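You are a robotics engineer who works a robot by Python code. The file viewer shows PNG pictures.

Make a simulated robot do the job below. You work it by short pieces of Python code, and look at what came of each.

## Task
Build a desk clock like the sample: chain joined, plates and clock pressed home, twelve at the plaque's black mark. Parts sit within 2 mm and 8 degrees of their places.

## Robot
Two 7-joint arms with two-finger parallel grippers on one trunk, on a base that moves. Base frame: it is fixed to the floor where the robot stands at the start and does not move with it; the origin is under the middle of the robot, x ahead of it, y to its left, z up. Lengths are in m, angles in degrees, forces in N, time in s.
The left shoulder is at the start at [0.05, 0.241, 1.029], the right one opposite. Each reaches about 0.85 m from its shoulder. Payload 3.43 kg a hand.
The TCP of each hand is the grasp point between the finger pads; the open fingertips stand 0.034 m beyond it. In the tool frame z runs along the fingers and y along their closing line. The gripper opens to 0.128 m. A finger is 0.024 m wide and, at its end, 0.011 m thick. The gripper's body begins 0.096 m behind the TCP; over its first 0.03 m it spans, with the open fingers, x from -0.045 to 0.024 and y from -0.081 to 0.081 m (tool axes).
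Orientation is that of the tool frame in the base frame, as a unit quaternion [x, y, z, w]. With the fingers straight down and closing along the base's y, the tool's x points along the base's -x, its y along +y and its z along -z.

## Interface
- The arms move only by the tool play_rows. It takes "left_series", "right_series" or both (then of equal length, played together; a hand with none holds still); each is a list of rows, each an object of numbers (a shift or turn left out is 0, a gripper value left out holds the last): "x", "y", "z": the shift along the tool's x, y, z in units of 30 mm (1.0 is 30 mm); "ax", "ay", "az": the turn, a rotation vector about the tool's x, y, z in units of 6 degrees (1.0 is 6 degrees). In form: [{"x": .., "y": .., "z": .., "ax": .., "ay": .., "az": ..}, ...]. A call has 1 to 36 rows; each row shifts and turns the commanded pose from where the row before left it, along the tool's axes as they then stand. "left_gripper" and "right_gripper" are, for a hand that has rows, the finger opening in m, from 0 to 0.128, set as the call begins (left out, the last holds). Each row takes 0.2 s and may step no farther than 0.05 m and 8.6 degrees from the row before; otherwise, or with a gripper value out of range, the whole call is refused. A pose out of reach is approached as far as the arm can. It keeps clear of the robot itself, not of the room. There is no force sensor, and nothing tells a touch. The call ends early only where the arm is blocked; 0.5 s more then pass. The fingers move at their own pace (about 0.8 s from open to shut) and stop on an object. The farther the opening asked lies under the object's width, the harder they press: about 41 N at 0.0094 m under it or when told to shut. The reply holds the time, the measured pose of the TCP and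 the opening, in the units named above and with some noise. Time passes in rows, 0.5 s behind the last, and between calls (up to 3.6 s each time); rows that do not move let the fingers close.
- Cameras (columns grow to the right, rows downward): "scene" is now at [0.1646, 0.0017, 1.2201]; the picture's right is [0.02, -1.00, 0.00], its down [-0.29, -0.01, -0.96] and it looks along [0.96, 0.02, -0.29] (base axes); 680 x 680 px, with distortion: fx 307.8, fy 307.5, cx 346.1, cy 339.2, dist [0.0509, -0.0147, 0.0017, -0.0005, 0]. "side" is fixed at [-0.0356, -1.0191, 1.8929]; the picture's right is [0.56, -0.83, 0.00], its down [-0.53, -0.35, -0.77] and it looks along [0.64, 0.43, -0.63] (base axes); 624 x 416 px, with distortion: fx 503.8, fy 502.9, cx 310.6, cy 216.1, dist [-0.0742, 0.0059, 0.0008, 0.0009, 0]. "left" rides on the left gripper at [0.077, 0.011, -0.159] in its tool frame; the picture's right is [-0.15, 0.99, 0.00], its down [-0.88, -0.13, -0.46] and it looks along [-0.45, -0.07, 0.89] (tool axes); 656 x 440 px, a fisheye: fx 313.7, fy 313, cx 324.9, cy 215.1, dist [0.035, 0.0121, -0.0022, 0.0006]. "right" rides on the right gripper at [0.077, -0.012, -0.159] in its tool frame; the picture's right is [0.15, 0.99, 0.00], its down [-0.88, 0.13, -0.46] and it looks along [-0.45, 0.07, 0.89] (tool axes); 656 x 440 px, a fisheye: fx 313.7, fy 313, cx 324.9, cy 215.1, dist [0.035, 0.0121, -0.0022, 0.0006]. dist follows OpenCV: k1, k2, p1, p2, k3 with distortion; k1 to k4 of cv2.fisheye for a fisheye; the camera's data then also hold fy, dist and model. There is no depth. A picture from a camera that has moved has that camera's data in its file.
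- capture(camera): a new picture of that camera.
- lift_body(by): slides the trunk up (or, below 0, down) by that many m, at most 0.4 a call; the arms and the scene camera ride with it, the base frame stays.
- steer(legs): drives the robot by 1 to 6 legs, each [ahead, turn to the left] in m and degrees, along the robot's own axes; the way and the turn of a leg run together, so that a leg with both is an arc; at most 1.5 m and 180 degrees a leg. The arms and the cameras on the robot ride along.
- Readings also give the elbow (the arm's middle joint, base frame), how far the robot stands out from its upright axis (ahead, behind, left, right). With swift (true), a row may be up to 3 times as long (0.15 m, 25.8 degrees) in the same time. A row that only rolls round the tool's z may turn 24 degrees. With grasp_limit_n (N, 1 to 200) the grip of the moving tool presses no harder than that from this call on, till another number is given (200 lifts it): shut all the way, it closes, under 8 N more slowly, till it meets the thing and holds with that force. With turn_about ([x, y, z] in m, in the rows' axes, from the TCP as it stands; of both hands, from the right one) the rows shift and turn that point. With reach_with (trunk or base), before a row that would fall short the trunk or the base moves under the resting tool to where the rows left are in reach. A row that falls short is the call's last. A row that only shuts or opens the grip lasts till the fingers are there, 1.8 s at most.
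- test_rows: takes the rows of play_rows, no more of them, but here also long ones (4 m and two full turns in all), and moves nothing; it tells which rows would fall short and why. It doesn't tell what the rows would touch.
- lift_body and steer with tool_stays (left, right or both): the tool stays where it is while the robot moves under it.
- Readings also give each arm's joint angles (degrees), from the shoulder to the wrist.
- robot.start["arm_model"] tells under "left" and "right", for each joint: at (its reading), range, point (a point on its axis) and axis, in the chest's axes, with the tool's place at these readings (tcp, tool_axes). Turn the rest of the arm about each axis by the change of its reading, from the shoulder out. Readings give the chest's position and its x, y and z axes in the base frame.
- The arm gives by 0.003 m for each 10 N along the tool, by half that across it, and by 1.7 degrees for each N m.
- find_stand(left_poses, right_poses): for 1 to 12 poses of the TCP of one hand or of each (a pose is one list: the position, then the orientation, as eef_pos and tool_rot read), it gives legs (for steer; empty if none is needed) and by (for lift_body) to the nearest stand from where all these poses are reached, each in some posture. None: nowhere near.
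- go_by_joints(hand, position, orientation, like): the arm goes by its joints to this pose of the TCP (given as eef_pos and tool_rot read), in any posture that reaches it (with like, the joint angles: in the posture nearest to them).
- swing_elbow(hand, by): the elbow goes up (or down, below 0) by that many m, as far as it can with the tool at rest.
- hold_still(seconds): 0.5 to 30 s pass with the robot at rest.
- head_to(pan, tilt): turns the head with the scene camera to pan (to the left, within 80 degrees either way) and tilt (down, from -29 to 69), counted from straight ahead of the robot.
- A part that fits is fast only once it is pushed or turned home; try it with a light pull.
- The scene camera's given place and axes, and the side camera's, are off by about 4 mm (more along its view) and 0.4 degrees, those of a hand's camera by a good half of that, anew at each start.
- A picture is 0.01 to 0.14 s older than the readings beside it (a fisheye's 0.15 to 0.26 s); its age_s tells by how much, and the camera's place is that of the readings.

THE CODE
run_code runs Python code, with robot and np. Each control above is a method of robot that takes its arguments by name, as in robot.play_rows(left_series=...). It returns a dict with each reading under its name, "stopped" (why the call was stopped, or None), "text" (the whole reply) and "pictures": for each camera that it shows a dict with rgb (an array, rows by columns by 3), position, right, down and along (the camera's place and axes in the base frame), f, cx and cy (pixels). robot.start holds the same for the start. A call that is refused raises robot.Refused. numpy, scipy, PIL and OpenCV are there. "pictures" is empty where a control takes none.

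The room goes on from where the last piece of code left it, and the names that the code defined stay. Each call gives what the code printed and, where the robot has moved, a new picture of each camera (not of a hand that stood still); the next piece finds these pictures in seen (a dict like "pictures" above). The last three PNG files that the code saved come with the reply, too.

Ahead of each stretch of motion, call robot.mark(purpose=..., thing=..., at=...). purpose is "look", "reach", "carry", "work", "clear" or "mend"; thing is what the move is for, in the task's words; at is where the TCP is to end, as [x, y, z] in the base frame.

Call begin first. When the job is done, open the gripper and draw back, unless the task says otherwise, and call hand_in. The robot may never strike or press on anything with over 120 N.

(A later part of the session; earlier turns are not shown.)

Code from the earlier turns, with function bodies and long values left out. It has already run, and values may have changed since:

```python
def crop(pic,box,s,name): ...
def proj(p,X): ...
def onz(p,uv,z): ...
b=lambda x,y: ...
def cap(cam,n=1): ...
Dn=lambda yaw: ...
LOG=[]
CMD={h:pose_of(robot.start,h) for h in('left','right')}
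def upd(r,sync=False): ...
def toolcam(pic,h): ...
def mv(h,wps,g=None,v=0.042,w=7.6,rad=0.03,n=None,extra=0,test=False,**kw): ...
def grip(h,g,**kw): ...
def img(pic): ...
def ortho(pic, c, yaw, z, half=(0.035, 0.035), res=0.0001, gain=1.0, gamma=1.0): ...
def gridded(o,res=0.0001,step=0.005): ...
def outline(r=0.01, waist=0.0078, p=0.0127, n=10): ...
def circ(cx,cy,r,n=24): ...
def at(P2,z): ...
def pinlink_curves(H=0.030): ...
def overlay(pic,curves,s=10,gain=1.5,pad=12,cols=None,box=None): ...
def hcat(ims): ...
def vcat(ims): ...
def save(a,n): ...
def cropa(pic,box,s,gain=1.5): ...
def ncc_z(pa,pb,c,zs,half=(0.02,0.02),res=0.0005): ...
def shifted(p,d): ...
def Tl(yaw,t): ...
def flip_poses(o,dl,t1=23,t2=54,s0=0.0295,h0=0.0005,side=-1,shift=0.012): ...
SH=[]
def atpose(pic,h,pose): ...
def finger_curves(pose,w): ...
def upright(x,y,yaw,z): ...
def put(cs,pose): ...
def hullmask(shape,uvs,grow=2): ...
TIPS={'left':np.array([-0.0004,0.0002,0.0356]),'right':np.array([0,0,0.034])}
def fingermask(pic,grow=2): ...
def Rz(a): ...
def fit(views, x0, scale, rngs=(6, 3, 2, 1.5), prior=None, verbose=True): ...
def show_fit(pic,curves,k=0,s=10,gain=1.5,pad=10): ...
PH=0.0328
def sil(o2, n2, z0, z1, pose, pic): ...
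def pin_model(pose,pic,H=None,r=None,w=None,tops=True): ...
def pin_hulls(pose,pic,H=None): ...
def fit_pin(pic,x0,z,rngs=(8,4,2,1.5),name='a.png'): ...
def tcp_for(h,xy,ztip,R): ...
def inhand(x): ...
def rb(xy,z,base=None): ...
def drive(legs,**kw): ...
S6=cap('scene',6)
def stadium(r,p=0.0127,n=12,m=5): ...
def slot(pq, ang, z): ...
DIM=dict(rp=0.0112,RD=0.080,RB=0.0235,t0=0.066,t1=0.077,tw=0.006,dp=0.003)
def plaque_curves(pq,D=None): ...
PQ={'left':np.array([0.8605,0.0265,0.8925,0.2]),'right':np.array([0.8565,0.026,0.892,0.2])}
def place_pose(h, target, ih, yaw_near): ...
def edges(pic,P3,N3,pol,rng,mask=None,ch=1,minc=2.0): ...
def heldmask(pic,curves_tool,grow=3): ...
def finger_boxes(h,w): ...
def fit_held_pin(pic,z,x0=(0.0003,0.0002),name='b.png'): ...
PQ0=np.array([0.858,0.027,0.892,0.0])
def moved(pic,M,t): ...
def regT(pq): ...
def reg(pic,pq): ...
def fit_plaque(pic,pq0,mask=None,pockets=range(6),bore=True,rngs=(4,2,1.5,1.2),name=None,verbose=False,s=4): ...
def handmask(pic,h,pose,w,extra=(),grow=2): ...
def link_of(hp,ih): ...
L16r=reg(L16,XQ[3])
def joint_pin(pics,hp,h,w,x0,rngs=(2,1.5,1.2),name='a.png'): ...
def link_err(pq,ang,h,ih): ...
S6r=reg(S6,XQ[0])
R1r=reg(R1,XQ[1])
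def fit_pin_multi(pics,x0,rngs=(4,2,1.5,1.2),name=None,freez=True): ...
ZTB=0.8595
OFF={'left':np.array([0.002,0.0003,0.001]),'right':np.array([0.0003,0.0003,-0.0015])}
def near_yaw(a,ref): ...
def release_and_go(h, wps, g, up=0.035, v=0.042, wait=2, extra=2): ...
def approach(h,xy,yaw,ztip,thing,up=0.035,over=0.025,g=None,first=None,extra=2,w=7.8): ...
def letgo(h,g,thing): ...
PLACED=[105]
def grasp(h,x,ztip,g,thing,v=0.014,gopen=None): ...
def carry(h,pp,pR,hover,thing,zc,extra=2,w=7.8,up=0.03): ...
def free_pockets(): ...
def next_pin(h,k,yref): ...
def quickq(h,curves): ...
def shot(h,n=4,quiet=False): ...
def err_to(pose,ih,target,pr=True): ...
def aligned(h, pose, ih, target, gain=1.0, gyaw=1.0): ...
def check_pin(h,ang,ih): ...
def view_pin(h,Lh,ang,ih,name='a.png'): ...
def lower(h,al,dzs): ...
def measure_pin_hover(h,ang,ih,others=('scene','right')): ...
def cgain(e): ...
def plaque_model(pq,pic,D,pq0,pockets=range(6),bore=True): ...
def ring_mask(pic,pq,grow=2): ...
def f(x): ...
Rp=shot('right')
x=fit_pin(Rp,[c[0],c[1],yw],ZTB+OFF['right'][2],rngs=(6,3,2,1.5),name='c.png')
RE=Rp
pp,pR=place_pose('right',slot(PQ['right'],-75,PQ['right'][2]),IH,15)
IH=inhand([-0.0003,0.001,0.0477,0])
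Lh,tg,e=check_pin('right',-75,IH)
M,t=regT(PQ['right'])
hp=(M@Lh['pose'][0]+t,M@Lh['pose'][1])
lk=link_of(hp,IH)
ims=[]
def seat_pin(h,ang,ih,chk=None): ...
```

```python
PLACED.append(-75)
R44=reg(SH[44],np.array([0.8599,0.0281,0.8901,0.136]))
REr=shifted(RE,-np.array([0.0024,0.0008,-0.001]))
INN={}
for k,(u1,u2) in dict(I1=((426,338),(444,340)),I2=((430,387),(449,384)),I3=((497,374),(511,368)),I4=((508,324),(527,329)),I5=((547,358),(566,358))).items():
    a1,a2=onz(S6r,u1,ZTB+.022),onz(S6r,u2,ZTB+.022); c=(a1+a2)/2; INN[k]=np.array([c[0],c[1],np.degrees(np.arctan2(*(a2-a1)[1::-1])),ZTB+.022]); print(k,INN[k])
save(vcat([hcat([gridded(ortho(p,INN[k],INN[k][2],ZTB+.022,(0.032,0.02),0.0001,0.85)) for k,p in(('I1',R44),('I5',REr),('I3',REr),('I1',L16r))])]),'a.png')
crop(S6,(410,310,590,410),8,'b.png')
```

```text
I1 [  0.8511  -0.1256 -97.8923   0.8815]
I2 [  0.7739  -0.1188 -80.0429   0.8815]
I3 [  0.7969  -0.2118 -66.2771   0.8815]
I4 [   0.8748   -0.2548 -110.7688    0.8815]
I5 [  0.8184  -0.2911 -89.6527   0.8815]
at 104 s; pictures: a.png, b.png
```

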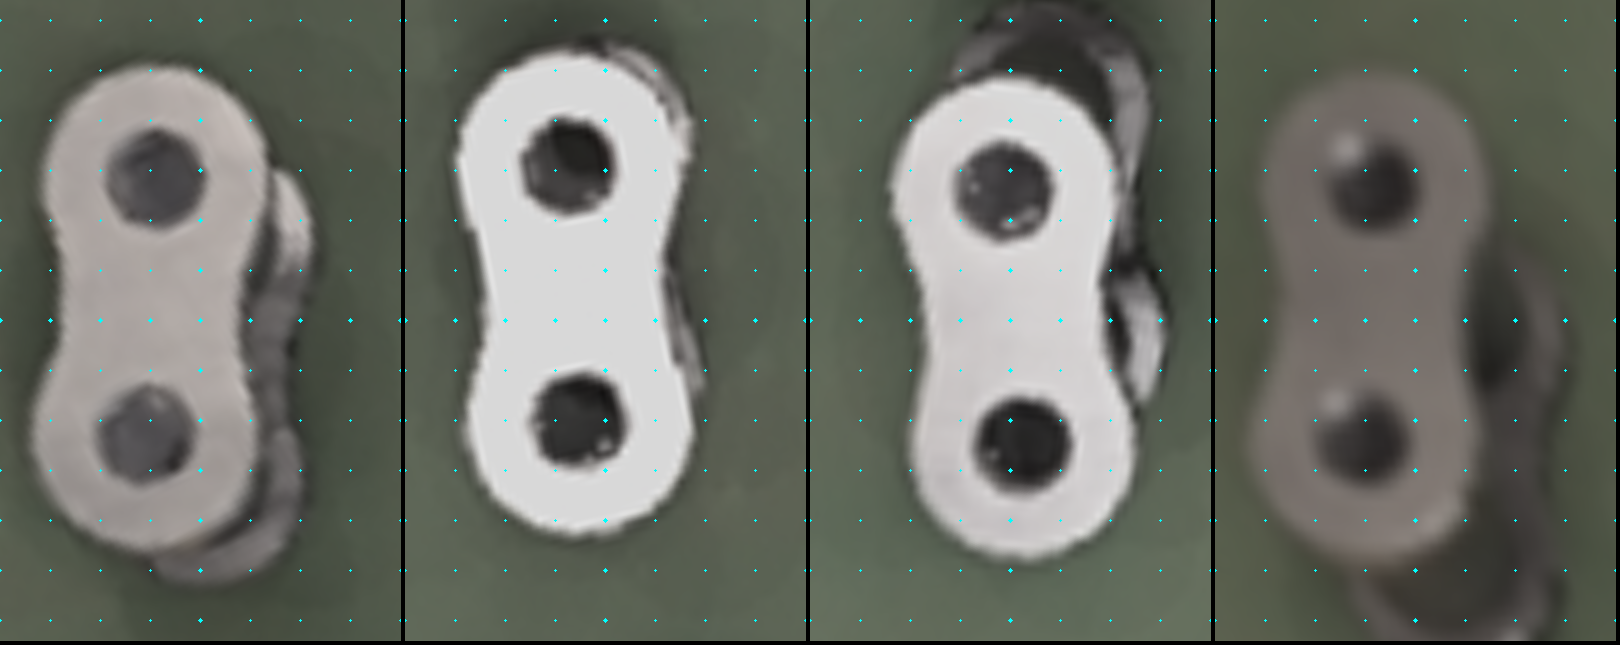

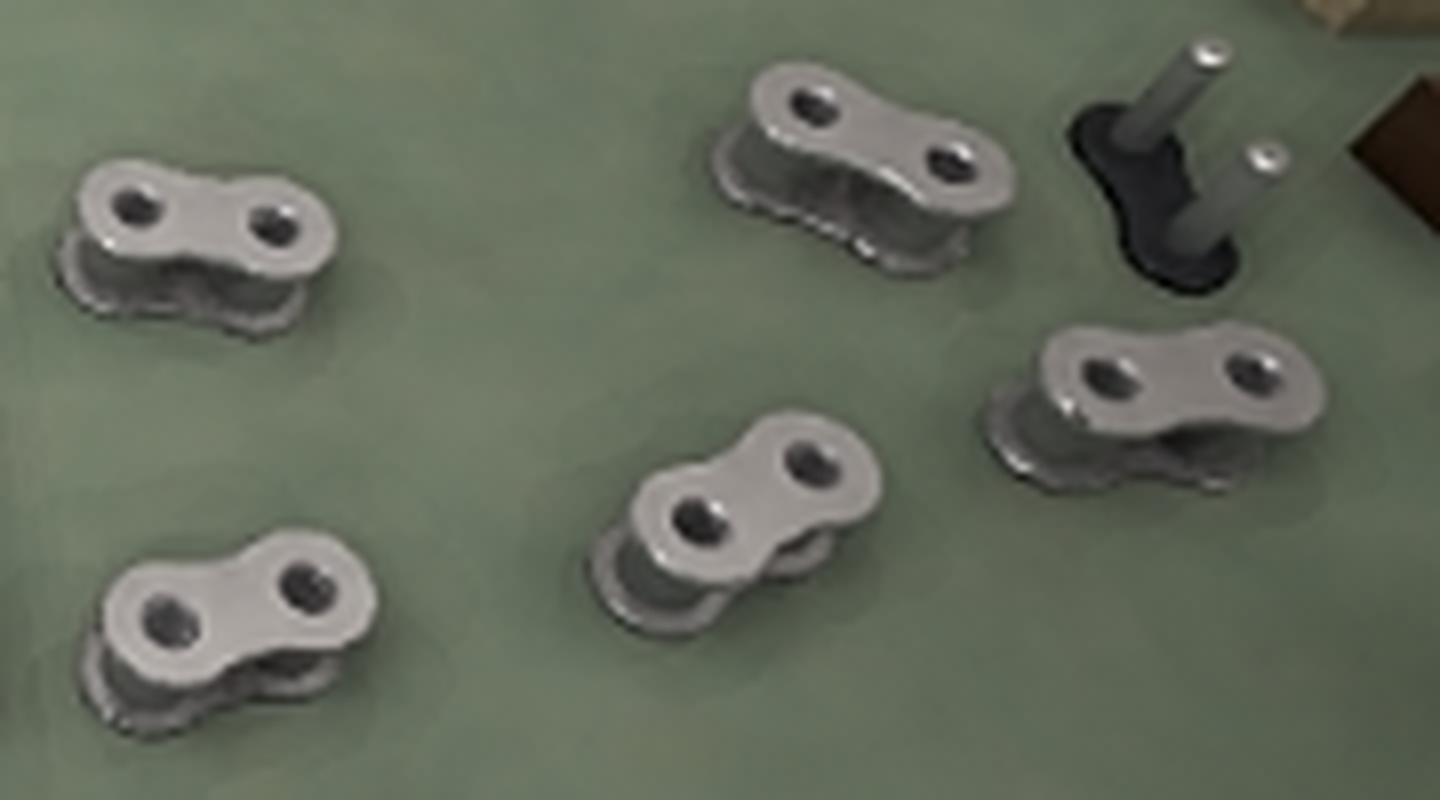

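```python
ID=dict(r=0.0113,w=0.0088,rh=0.0048,H=0.022)
def top_model(pose,D,pol=-1):
    o2,n2=outline(D['r'],D['w'],n=12); Ps=[o2];Ns=[n2];po=[np.full(len(o2),pol)]
    for s in(-1,1):
        c2,m2=circ(s*.0127,0,D['rh'],20); Ps.append(c2);Ns.append(m2);po.append(np.full(20,-pol))
    return at(np.vstack(Ps),0)@pose[1].T+pose[0],at(np.vstack(Ns),0)@pose[1].T,np.concatenate(po)
def inner_curves(D=None,bottom=True):   # origin at the middle of the top face
    D=D or ID; o2=outline(D['r'],D['w'])[0]
    return [at(o2,0)]+[at(circ(s*.0127,0,D['rh'])[0],0) for s in(-1,1)]+([at(o2,-D['H'])] if bottom else [])
def fit_inner(pics,x0,freez=True,rngs=(8,4,2,1.5),dims=False,s=6):
    ps=lambda x:upright(x[0],x[1],x[2],x[3] if freez else x0[3]); n=4 if freez else 3
    Dx=lambda x:dict(ID,r=x[n],w=x[n+1],rh=x[n+2]) if dims else ID
    views=[(p,lambda x,p:top_model(ps(x),Dx(x)),(lambda x,p,fm=fingermask(p):fm) if 'h' in p else None) for p in pics]
    x=fit(views,list(x0[:n])+([ID['r'],ID['w'],ID['rh']] if dims else []),[.001,.001,2,.001][:n]+[.001]*3*dims,rngs)
    return x,hcat([show_fit(p,put(inner_curves(Dx(x)),ps(x)),i,s=s,gain=1.0,pad=6) for i,p in enumerate(pics)])
ims=[]
for k,pics_ in dict(I1=[S6r,R44,L16r],I2=[S6r,L16r,R1r],I3=[S6r,REr,R1r],I4=[S6r,REr,R44],I5=[S6r,REr,R1r]).items():
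    x0=INN[k]+[0.002,0.001,0,0]; x0[:3]=fit_inner([S6r],x0,False,rngs=(4,2))[0]
    x,im=fit_inner(pics_,x0,rngs=(4,2,1.5),dims=True,s=4); INN[k]=x[:4]; ims.append(im); print(k,x[4:]*1000)
save(vcat([hcat(ims[:2]),hcat(ims[2:4]),ims[4]]),'a.png')
```

```text
fit [  0.8554  -0.1267 -99.558 ] n 102 medres 0.20 sd [0.0001 0.0001 0.5023]
fit [  0.856   -0.1277 -99.959    0.8804   0.0114   0.009    0.0046] n 306 medres 0.24 sd [0.0001 0.0001 0.237  0.0002 0.0001 0.0001 0.0001]
I1 [11.3804  9.0052  4.6154]
fit [  0.7743  -0.1188 -74.7147] n 102 medres 0.11 sd [0.     0.0001 0.176 ]
fit [  0.7743  -0.118  -75.043    0.8817   0.0112   0.0088   0.0046] n 306 medres 0.14 sd [0.     0.     0.1181 0.0001 0.     0.0001 0.    ]
I2 [11.1975  8.8211  4.5658]
fit [  0.7962  -0.2117 -62.3549] n 102 medres 0.19 sd [0.0001 0.0001 0.3499]
fit [  0.7966  -0.2118 -62.4797   0.881    0.0112   0.0089   0.0047] n 306 medres 0.17 sd [0.     0.0001 0.1476 0.0001 0.     0.0001 0.    ]
I3 [11.217   8.9215  4.6912]
fit [   0.8745   -0.2579 -122.5632] n 102 medres 0.25 sd [0.0002 0.0002 0.797 ]
fit [   0.8754   -0.259  -122.9463    0.8817    0.0112    0.009     0.0047] n 306 medres 0.33 sd [0.0001 0.0001 0.2958 0.0001 0.0001 0.0002 0.0001]
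I4 [11.1863  8.9598  4.7124]
fit [  0.8205  -0.293  -87.0442] n 102 medres 0.19 sd [0.0001 0.0001 0.4028]
fit [  0.8217  -0.2935 -87.3738   0.8801   0.0114   0.0089   0.0047] n 305 medres 0.19 sd [0.     0.     0.1671 0.0001 0.     0.0001 0.    ]
I5 [11.3459  8.9267  4.6621]
at 104 s; pictures: a.png
```

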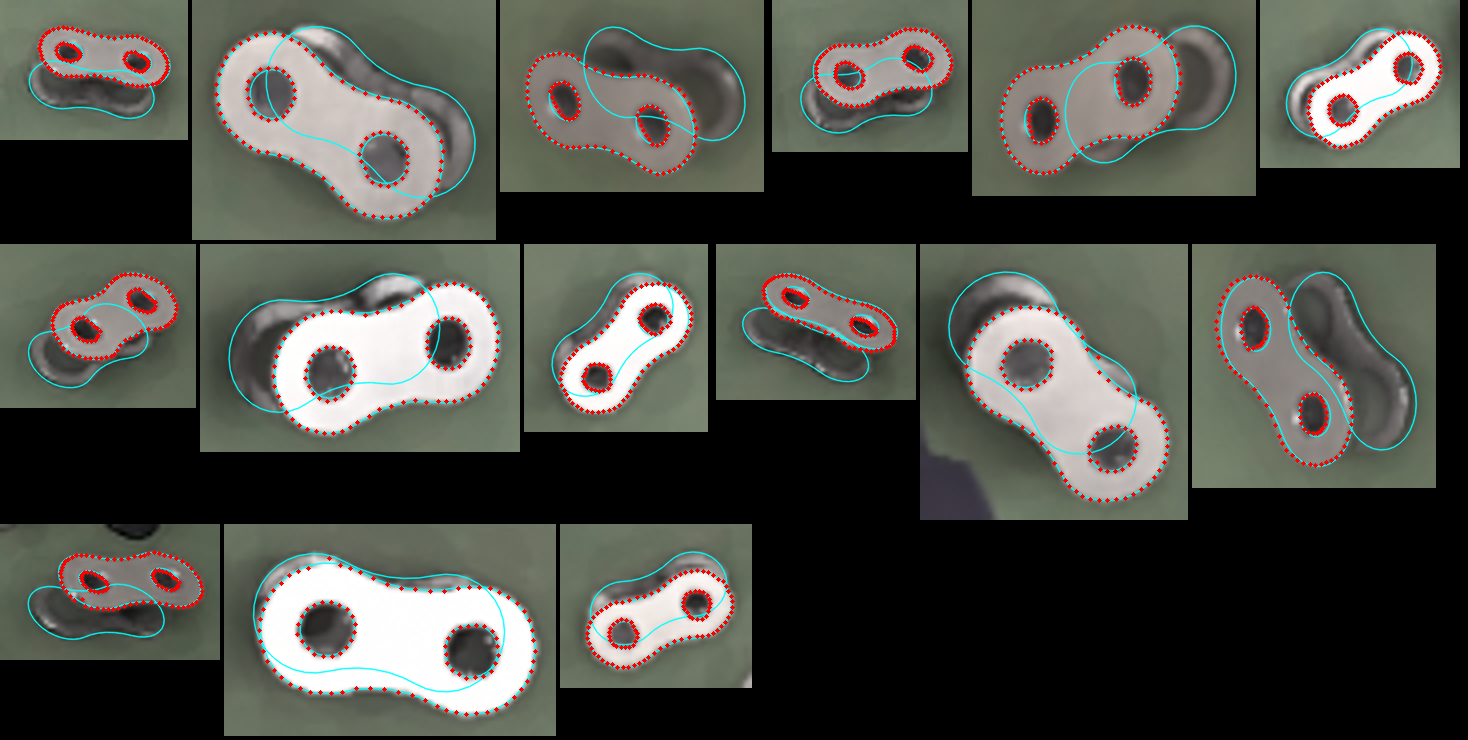

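```python
ID.update(r=0.01125,w=0.0089,rh=0.00465,H=0.022)
IPLACED=[]; PPLACED=[]
def ring_mask(pic,pq,grow=2):
    uv=[]
    for a_ in PLACED: uv+=pin_hulls(slot(pq,a_,pq[2]-.003),pic)
    for a_ in IPLACED: uv.append(proj(pic,np.vstack(put(inner_curves(),slot(pq,a_,pq[2]+ID['H'])))))
    for a_ in PPLACED: uv.append(proj(pic,np.vstack(put([at(outline()[0],z) for z in(0.022,0.03)],slot(pq,a_,pq[2])))))
    return hullmask(pic['rgb'].shape[:2],uv,grow)
def fit_plaque(pic,pq0,mask=None,pockets=range(6),bore=True,rngs=(4,2,1.5,1.2),name=None,verbose=False,s=4,yaw=None):
    pq0=np.array(pq0,float); pq0[3]=YAW0 if yaw is None else yaw
    x=fit([(pic,lambda x,p:plaque_model(x,p,DIM,pq0,pockets,bore),(lambda x,p:mask) if mask is not None else None)],pq0,[.001,.001,.001,1],rngs,verbose=verbose,prior=[1,1,1,0.25])
    if name: save(show_fit(pic,plaque_curves(x),0,s=s,gain=1),name)
    return x
YAW0=0.25
ZTB=0.859
def next_inner(h,k,yref,g=0.036,up=0.035):
    c=INN[k][:2]+OFF[h][:2]; yw=near_yaw(INN[k][2],yref); zt=ZTB+OFF[h][2]
    approach(h,c,yw,zt+ID['H']+0.008,'inner link',extra=4,g=g,up=up); Lp=shot(h)
    x,im=fit_inner([Lp],[c[0],c[1],yw,zt+ID['H']],freez=False,rngs=(6,3,2,1.5),s=8); save(im,'c.png')
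    fit_inner([Lp],list(x)+[zt+ID['H']],rngs=(1.5,1.2))
    return x
OFF['right']=np.array([0.002,0.0008,-0.0012])
letgo('right',0.024,'pin link')
x=next_inner('right','I3',-60)
```

```text
shot 48 cmd [ 0.7977 -0.2115  0.9227] cam-cmd [-0.1  0.7 -0.6] [-0.08 -0.11  0.04] read-cmd [ 0.4  1.7 -0.8] [-0.02 -0.26  0.22] grip 0.0363
fit [  0.8015  -0.2132 -62.558 ] n 101 medres 0.18 sd [0.     0.0001 0.1847]
fit [  0.8012  -0.2128 -62.5078   0.881 ] n 102 medres 0.16 sd [0.0001 0.0001 0.1571 0.0004]
at 109 s; pictures: scene, right, side, c.png
```

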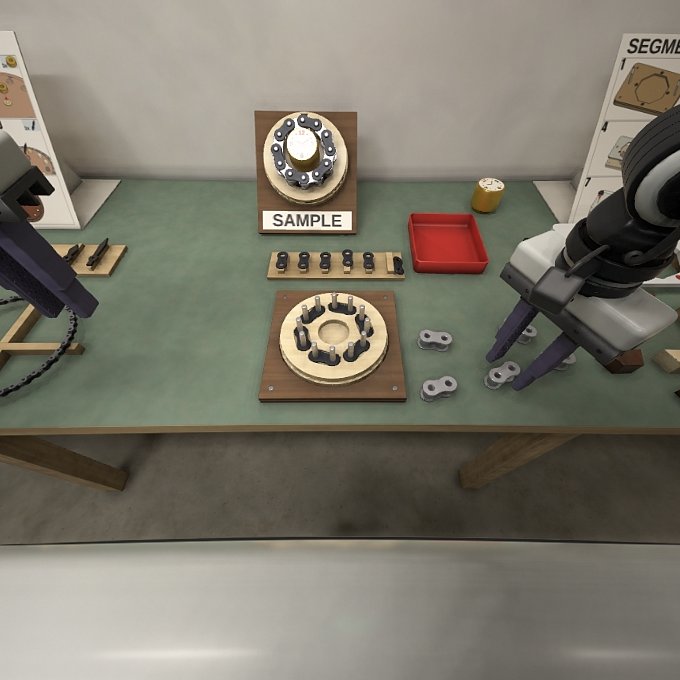

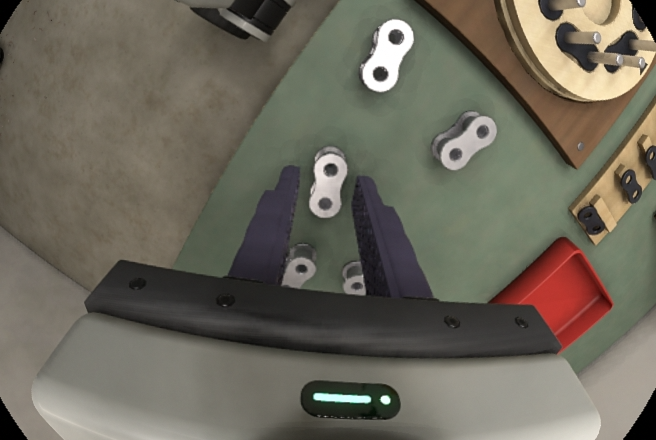

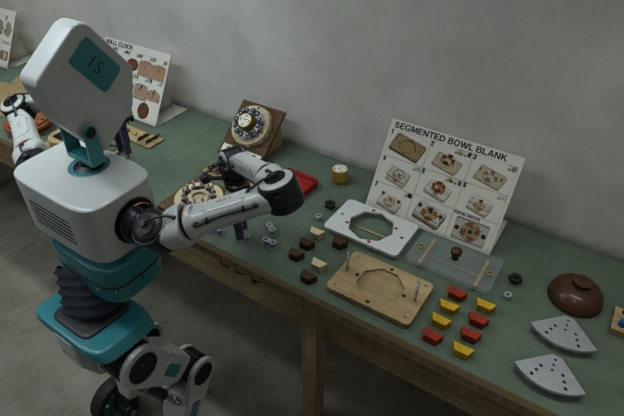

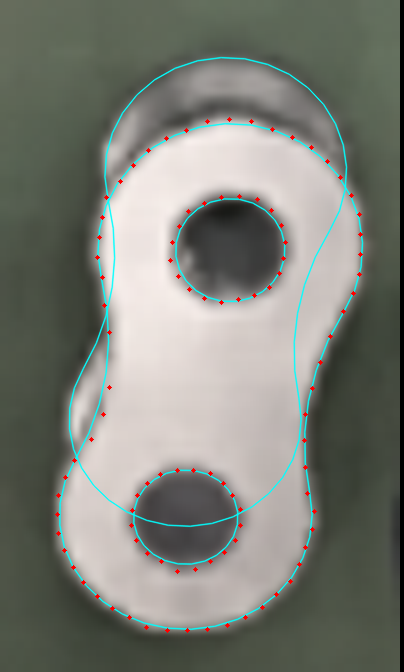

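```python
def fit_held_top(pic,ih0,D,pol=-1,curves=None,name='b.png',zsd=0.0008):
    T=toolcam(pic,pic['h']); fm=fingermask(pic,1); ps=lambda x:inhand(x)
    x=fit([(T,lambda x,p:top_model(ps(x),D,pol),lambda x,p:fm)],ih0,[.001,.001,.001,2],(4,2,1.5,1.2),prior=[1,1,zsd,1.0])
    if name: save(show_fit(T,put(curves or inner_curves(),ps(x)),s=8,gain=1.0),name)
    return x
def check_inner(h,ang,ih,name='a.png'):
    Lh=shot(h); m=heldmask(Lh,put(inner_curves(),ih),3)|ring_mask(Lh,PQ[h])
    q=fit_plaque(Lh,PQ[h],m,[],name=name,verbose=True); tg=slot(q,ang,q[2]+ID['H'])
    return Lh,q,tg,err_to(Lh['pose'],ih,tg)
def carry_inner(h,ang,yref,ih):
    pp,pR=place_pose(h,slot(PQ[h],ang,PQ[h][2]+ID['H']),ih,yref)
    carry(h,pp,pR,0.034,'inner link onto two pins',pp[2]+0.054,extra=4)
    Lh=shot(h,quiet=True); xi=fit_held_top(Lh,list(ih[0])+[0],ID); ih=inhand(xi)
    chk=check_inner(h,ang,ih); PQ[h]=chk[1]; return ih,chk
x=np.array([0.8013,-0.213,-62.5])
grasp('right',x,0.8585+0.001,0.016,'inner link')
IH=inhand([0,0.001,TIPS['right'][2]+0.001-ID['H'],0])
PQ['right']=np.array([0.8603,0.0275,0.8905,0.25])
IH,chk=carry_inner('right',75,-15,IH)
```

```text
grip 0.023
fit [0.0004 0.     0.0138 0.05  ] n 25 medres 0.23 sd [0.0003 0.0002 0.0007 0.6336]
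shot 50 cmd [0.8721 0.0724 0.9604] cam-cmd [ 2.2 -0.8  0.1] [-0.11  0.17 -0.07] read-cmd [ 0.3 -0.5 -0.5] [-0.1   0.13 -0.07] grip 0.0155
fit [0.8593 0.0286 0.8919 0.0756] n 185 medres 0.24 sd [0.0001 0.0001 0.0001 0.1257]
  part vs place: along -0.62, inward 1.80, up 32.75 mm, turn 0.15; tilt [-0.13 -0.15]
at 115 s; pictures: scene, right, side, b.png, a.png
```

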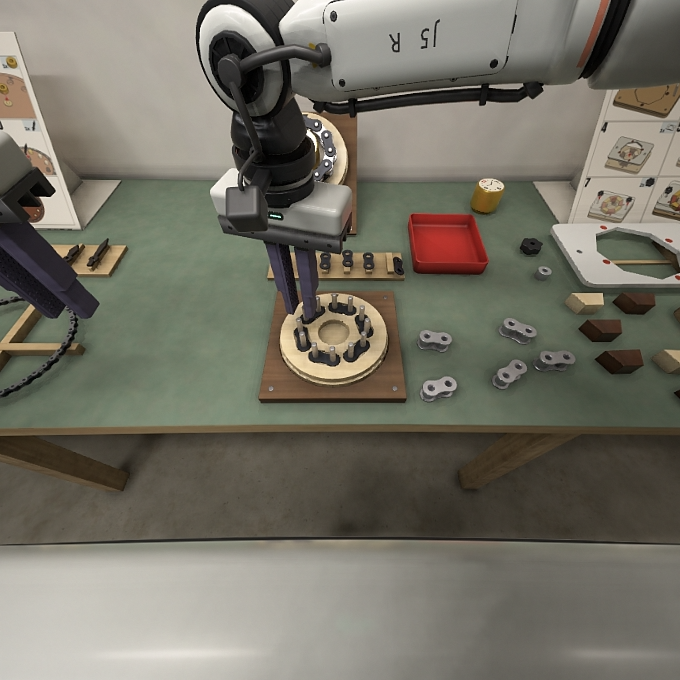

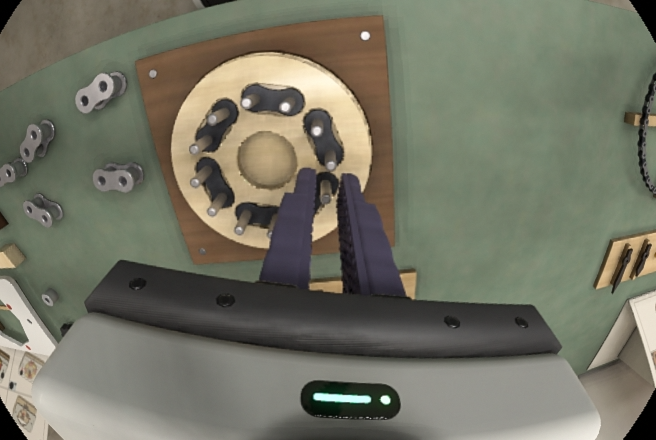

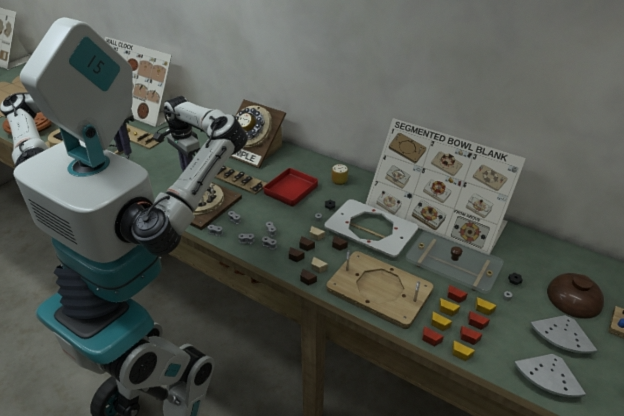

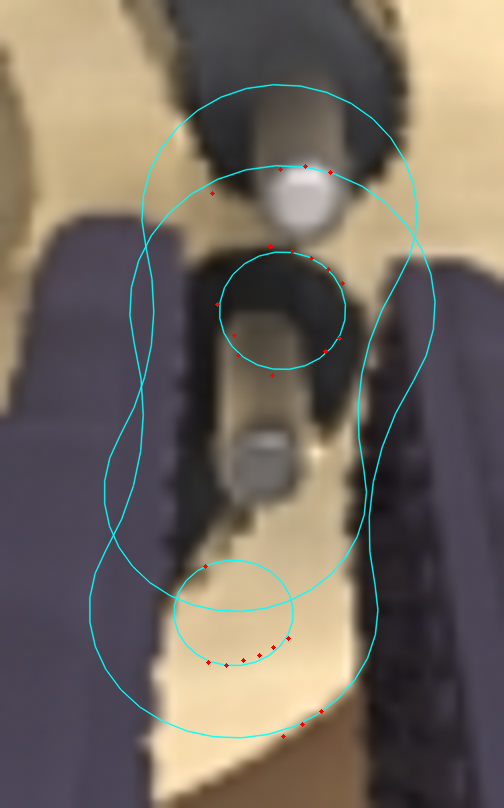

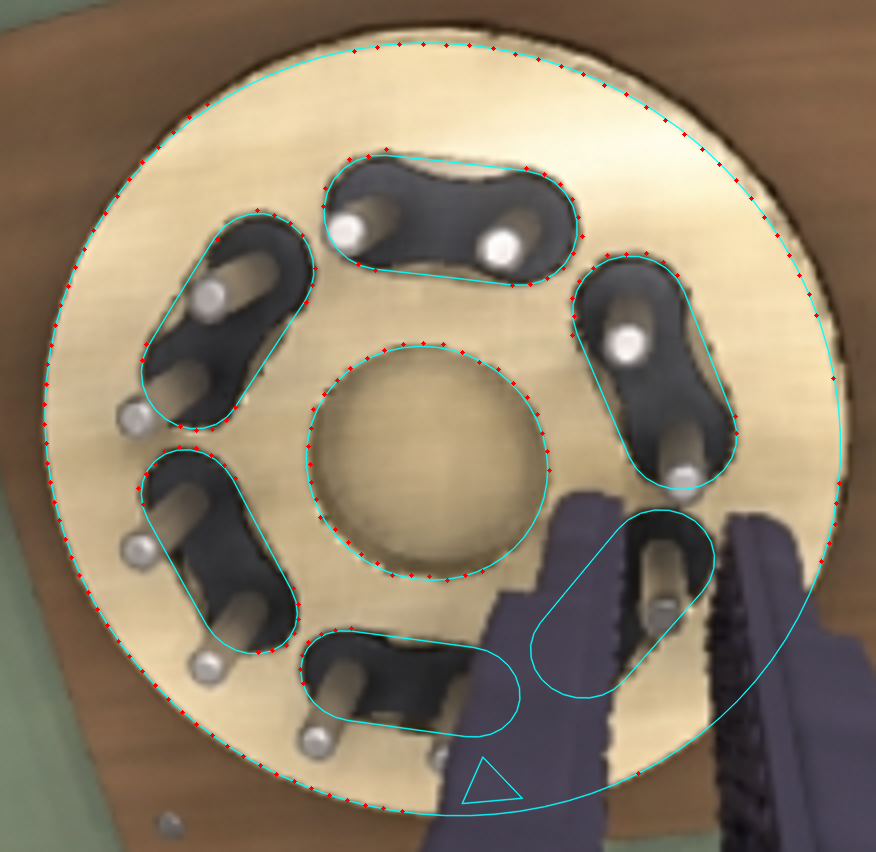

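```python
for l in LOG[-6:]: print(l['t'],l['right_eef_pos'],l['right_tool_rot'],l['right_grip_width'],l['right_joint angles'],l['stopped'])
print(LOG[-2]['text'])
print(tcp_for('right',x,0.8595,Dn(-62.5)))
S9=cap('scene',6); q=fit_plaque(S9,PQ['scene'],handmask(S9,'right',CMD['right'],0.016,grow=4)|ring_mask(S9,PQ['scene']),[],verbose=True); S9r=reg(S9,q)
a1,a2=onz(S9r,(503,376),.881),onz(S9r,(516,368),.881); c=(a1+a2)/2
xn,im=fit_inner([S9r],[c[0],c[1],np.degrees(np.arctan2(*(a2-a1)[1::-1])),.881],False,rngs=(4,3,2,1.5),s=12); save(im,'a.png'); print(INN['I3'])
```

```text
104.3 [0.8723, -0.0185, 0.9345] [-0.136, 0.991, -0.002, -0.002] 0.0065 [109.2, 15.5, -105.6, 95.2, -72.0, 78.9, -120.2] None
105.1 [0.8723, -0.0186, 0.9345] [-0.136, 0.991, -0.002, -0.002] 0.0243 [109.2, 15.5, -105.6, 95.2, -72.0, 78.8, -120.2] None
108.8 [0.7981, -0.2098, 0.9219] [0.517, 0.856, 0.001, 0.002] 0.0363 [123.7, 53.0, -122.1, 127.4, -76.7, 75.1, -50.3] None
109.9 [0.8002, -0.2126, 0.8941] [0.517, 0.856, 0.001, 0.002] 0.0363 [119.9, 52.9, -123.9, 127.2, -81.3, 72.2, -49.7] None
111.3 [0.8002, -0.2127, 0.8941] [0.517, 0.856, 0.001, 0.001] 0.023 [119.9, 52.9, -123.9, 127.2, -81.3, 72.2, -49.8] None
114.6 [0.8724, 0.0719, 0.9599] [0.129, 0.992, -0.001, -0.001] 0.0155 [111.1, -0.4, -104.0, 79.9, -66.3, 80.7, -89.4] None
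t: 111.3
left_eef_pos: [0.8219, 0.3199, 1.0167]
left_tool_rot: [0.0, 1.0, 0.002, 0.001]
left_grip_width: 0.0243
left_joint angles: [109.8, 67.6, -89.0, 115.6, 105.1, -104.2, 49.6]
left_elbow: [0.6177, 0.5274, 1.176]
right_eef_pos: [0.8002, -0.2127, 0.8941]
right_tool_rot: [0.517, 0.856, 0.001, 0.001]
right_grip_width: 0.023
right_joint angles: [119.9, 52.9, -123.9, 127.2, -81.3, 72.2, -49.8]
right_elbow: [0.6735, -0.4697, 1.2207]
right joints allow a turn about the tool's z of: [220.0, -120.0]
trunk travel left (down, up): [-0.3, 0.101]
robot x, y, heading: [0.4407, 0.0037, 0.3]
stands out: [0.428, 0.28, 0.583, 0.547]
chest position: [0.4426, 0.0064, 1.1289]
chest axes: [[1.0, 0.0027, 0.0], [-0.0027, 1.0, 0.0], [0.0, 0.0, 1.0]]
head pan, tilt: [0.0, 55.1]
[ 0.8004 -0.2135  0.8944]
fit [0.859  0.027  0.8909 0.2116] n 205 medres 0.11 sd [0.0001 0.     0.0002 0.0624]
fit [  0.7982  -0.224  -56.4422] n 102 medres 0.11 sd [0.     0.0001 0.1689]
[  0.7966  -0.2118 -62.4797   0.881 ]
at 115 s; pictures: a.png
```

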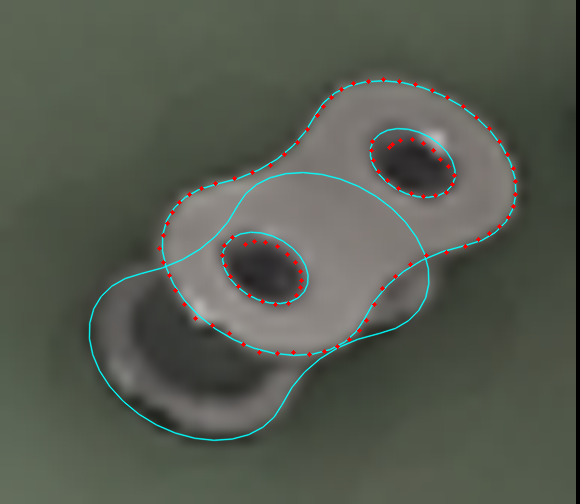

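```python
INN['I3'][:3]=xn
h='right'; c=INN['I3'][:2]+[0.003,0.0]; yw=xn[2]; zt=0.8585
p0,R0=CMD[h]; R=Dn(yw); pre=tcp_for(h,c,zt+ID['H']+0.008,R)
robot.mark(purpose='mend',thing='inner link that stayed behind',at=[float(v) for v in pre])
mv(h,[(np.r_[(p0[:2]*.75+pre[:2]*.25),0.972],Dn(-25)),(pre+[0,0,0.04],R),(pre,R)],g=0.036,extra=4,rad=0.03); Lp=shot(h)
x,im=fit_inner([Lp],[c[0],c[1],yw,zt+ID['H']],freez=True,rngs=(6,3,2,1.5),s=8)
R=Dn(x[2]); gp=tcp_for(h,x,zt+0.002,R)
mv(h,[(np.r_[gp[:2],CMD[h][0][2]-0.004],R),(gp,R)],v=0.014,rad=0.003,extra=2); La=shot(h)
xa,ima=fit_inner([La],x,freez=True,rngs=(4,3,2,1.5),s=8)
grip(h,0.016); upd(robot.hold_still(seconds=0.5)); Lb=shot(h)
xb,imb=fit_inner([Lb],xa,freez=True,rngs=(4,3,2,1.5),s=8)
save(hcat([cropa(p,(280,140,380,250),6,1.0) for p in(La,Lb)]),'a.png'); Sx=cap('scene',4); crop(Sx,(470,330,560,410),12,'b.png')
```

```text
shot 51 cmd [ 0.8003 -0.2246  0.9234] cam-cmd [0.9 1.5 0.7] [-0.06  0.11 -0.03] read-cmd [1.1 1.2 0.1] [ 0.05  0.1  -0.02] grip 0.0358
fit [  0.802   -0.2246 -56.0349   0.88  ] n 101 medres 0.23 sd [0.0001 0.0002 0.2587 0.0005]
shot 52 cmd [ 0.8012 -0.2251  0.8954] cam-cmd [-0.2  1.5 -0.7] [-0.13  0.16  0.25] read-cmd [ 0.3  1.3 -0. ] [-0.05 -0.1   0.24] grip 0.0358
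fit [  0.8025  -0.2242 -55.8266   0.8816] n 100 medres 0.20 sd [0.0001 0.0001 0.1898 0.0004]
shot 53 cmd [ 0.8012 -0.2251  0.8954] cam-cmd [-0.2  1.4 -0.6] [-0.12  0.14  0.24] read-cmd [ 0.3  1.3 -0. ] [-0.05 -0.1   0.09] grip 0.0228
fit [  0.8018  -0.2244 -55.8812   0.8815] n 69 medres 0.41 sd [0.0003 0.0004 0.7103 0.001 ]
at 121 s; pictures: scene, right, side, a.png, b.png
```

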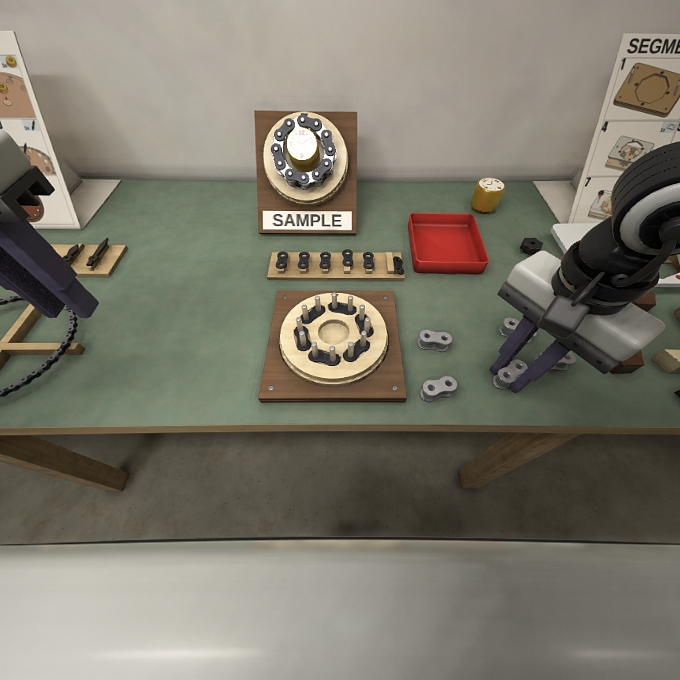

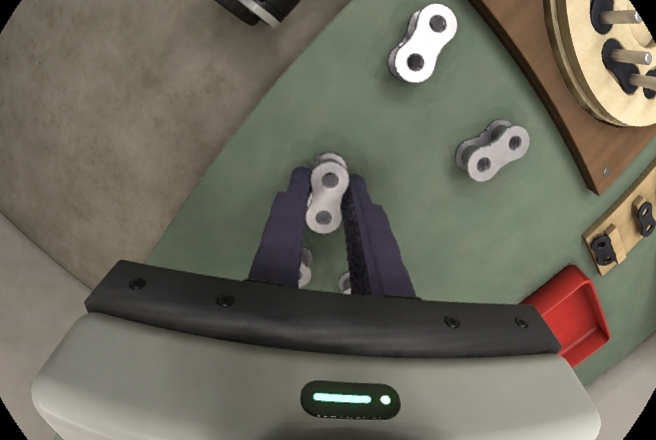

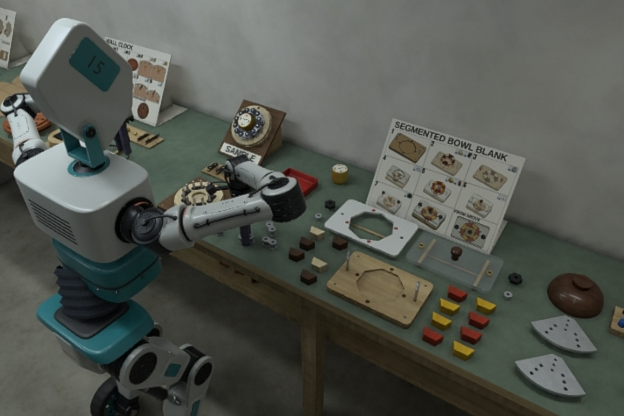

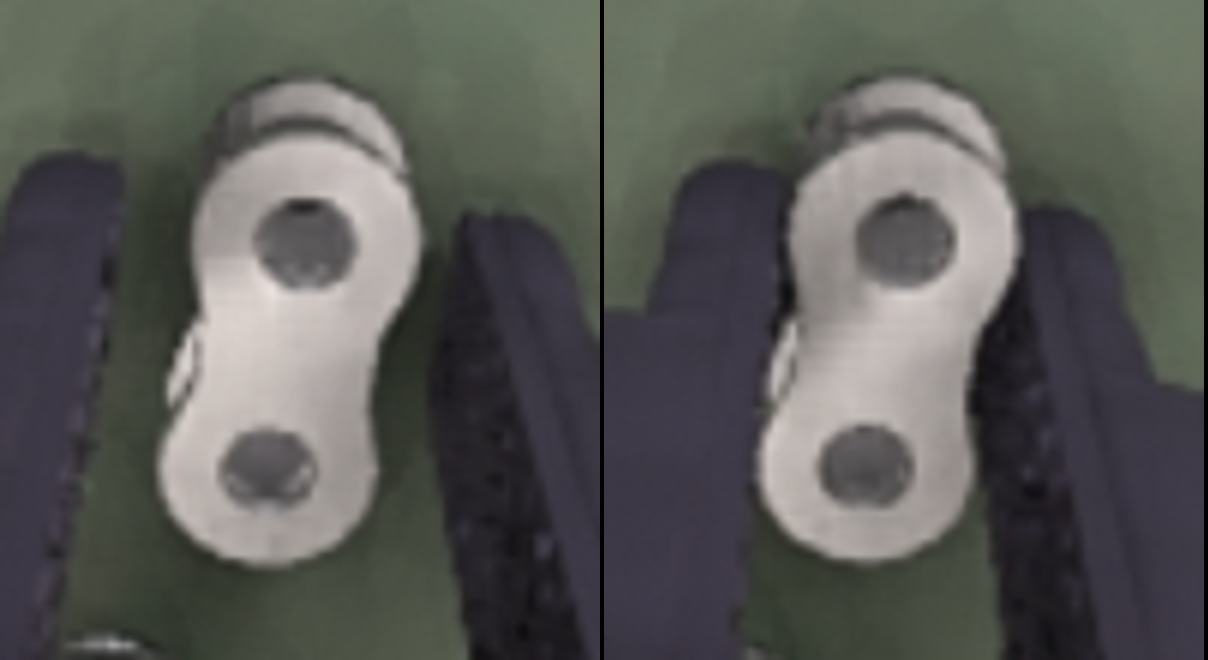

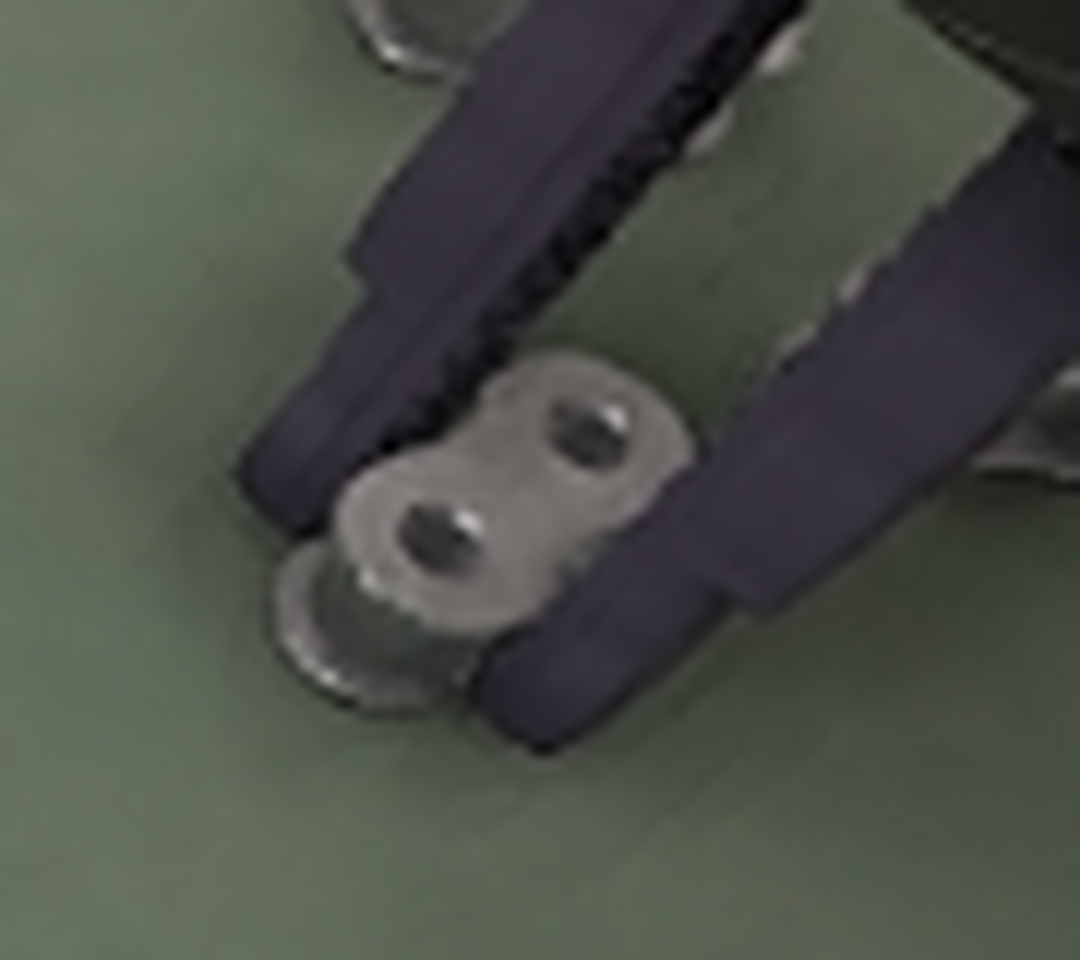

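```python
robot.mark(purpose='carry',thing='inner link onto two pins',at=[0.872,0.0724,0.926])
p0,R0=CMD[h]
mv(h,[(p0+[0,0,0.008],R0)],v=0.004,extra=2); Lc=shot(h)
xi0=fit_held_top(Lb,[0,0.001,0.0145,0],ID,name=None); xi=fit_held_top(Lc,xi0,ID,name=None)
save(hcat([cropa(p,(280,140,380,250),6,1.0) for p in(Lb,Lc)]),'a.png'); Sx=cap('scene',4); crop(Sx,(470,330,560,410),12,'b.png')
```

```text
shot 54 cmd [ 0.8012 -0.2251  0.9034] cam-cmd [-0.4  0.7  1. ] [-0.1   0.15  0.23] read-cmd [-0.4  0.7 -0. ] [-0.05 -0.1   0.09] grip 0.0228
fit [0.0002 0.0009 0.0141 0.0539] n 73 medres 0.40 sd [0.0004 0.0001 0.0008 0.5885]
fit [ 0.0003  0.0009  0.0139 -0.1186] n 72 medres 0.34 sd [0.0003 0.0001 0.0007 0.5822]
at 122 s; pictures: scene, right, side, a.png, b.png
```

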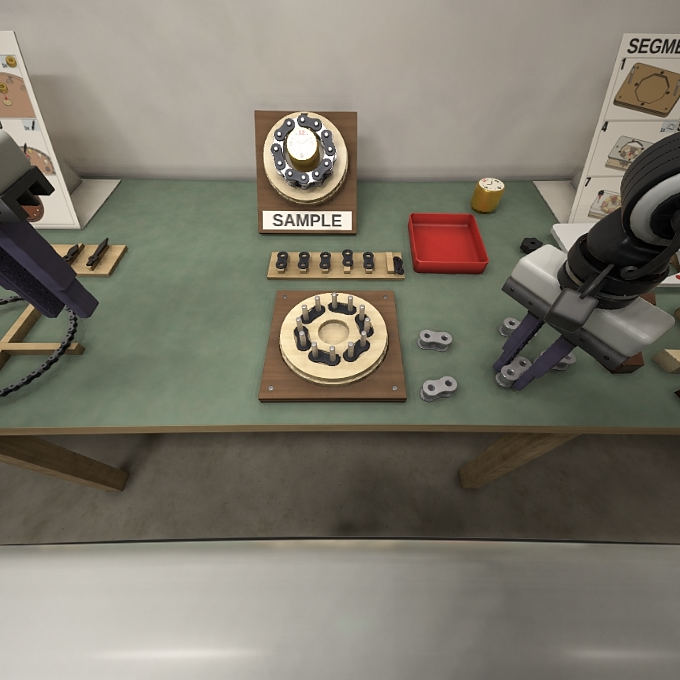

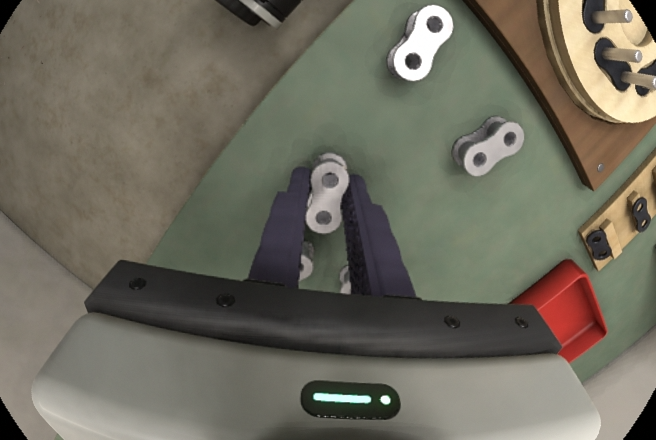

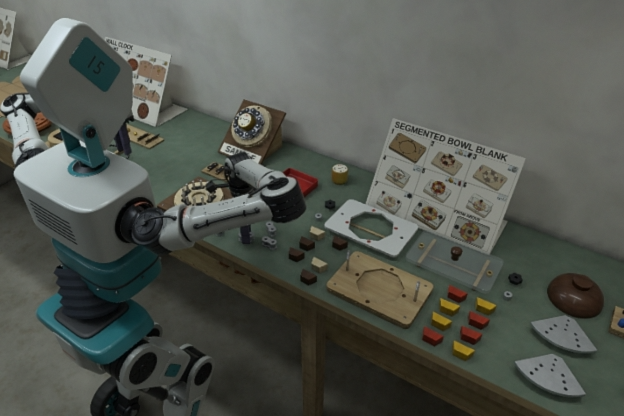

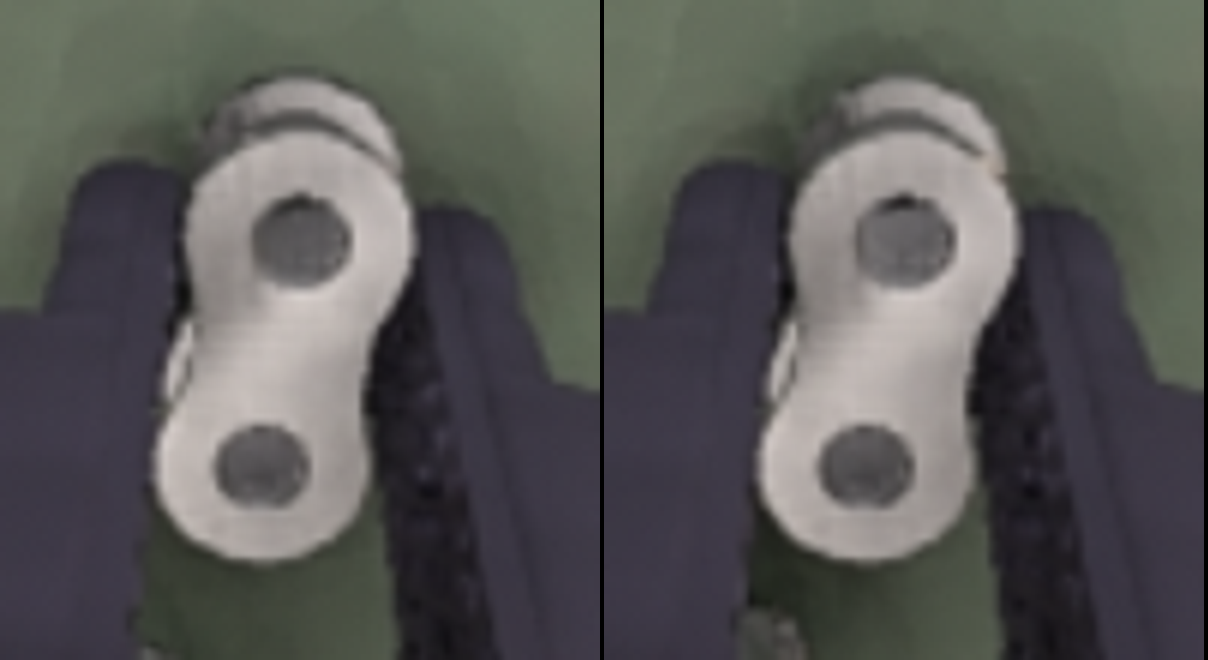

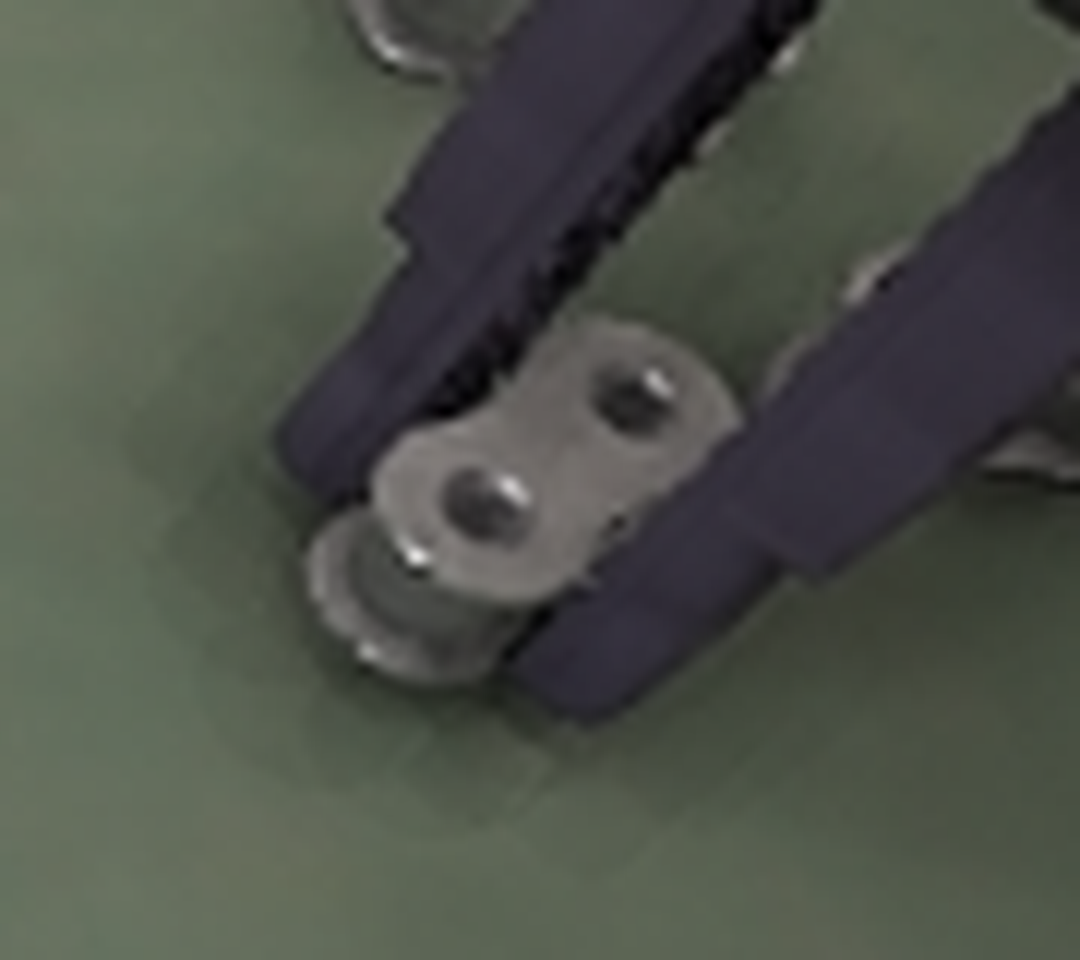

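```python
IH=inhand([0.0003,0.0009,0.0140,0]); PQ['right']=np.array([0.8595,0.0285,0.8915,0.2])
def carry_inner(h,ang,yref,ih):
    pp,pR=place_pose(h,slot(PQ[h],ang,PQ[h][2]+ID['H']),ih,yref)
    r=carry(h,pp,pR,0.034,'inner link onto two pins',pp[2]+0.054,extra=4)
    if r[h+'_grip_width']<0.02: print('EMPTY HAND',r[h+'_grip_width']); return None,None
    Lh=shot(h,quiet=True); xi=fit_held_top(Lh,list(ih[0])+[0],ID); ih=inhand(xi)
    chk=check_inner(h,ang,ih); PQ[h]=chk[1]; return ih,chk
IH,chk=carry_inner('right',75,-15,IH)
Sx=cap('scene',4); crop(Sx,(265,275,345,355),12,'c.png')
```

```text
fit [-0.0004  0.0011  0.0157  1.3331] n 59 medres 0.41 sd [0.0005 0.0001 0.0012 0.6129]
shot 56 cmd [0.8717 0.0734 0.9615] cam-cmd [ 1.3  0.8 -1.9] [-0.15  0.31  0.16] read-cmd [-0.3  0.2 -1.1] [-0.2   0.26  0.21] grip 0.0228
fit [0.8603 0.0278 0.8927 0.1587] n 186 medres 0.22 sd [0.0001 0.0001 0.0001 0.0881]
  part vs place: along 0.43, inward -0.63, up 31.08 mm, turn 1.54; tilt [-0.26 -0.22]
at 125 s; pictures: scene, right, side, b.png, a.png, c.png
```

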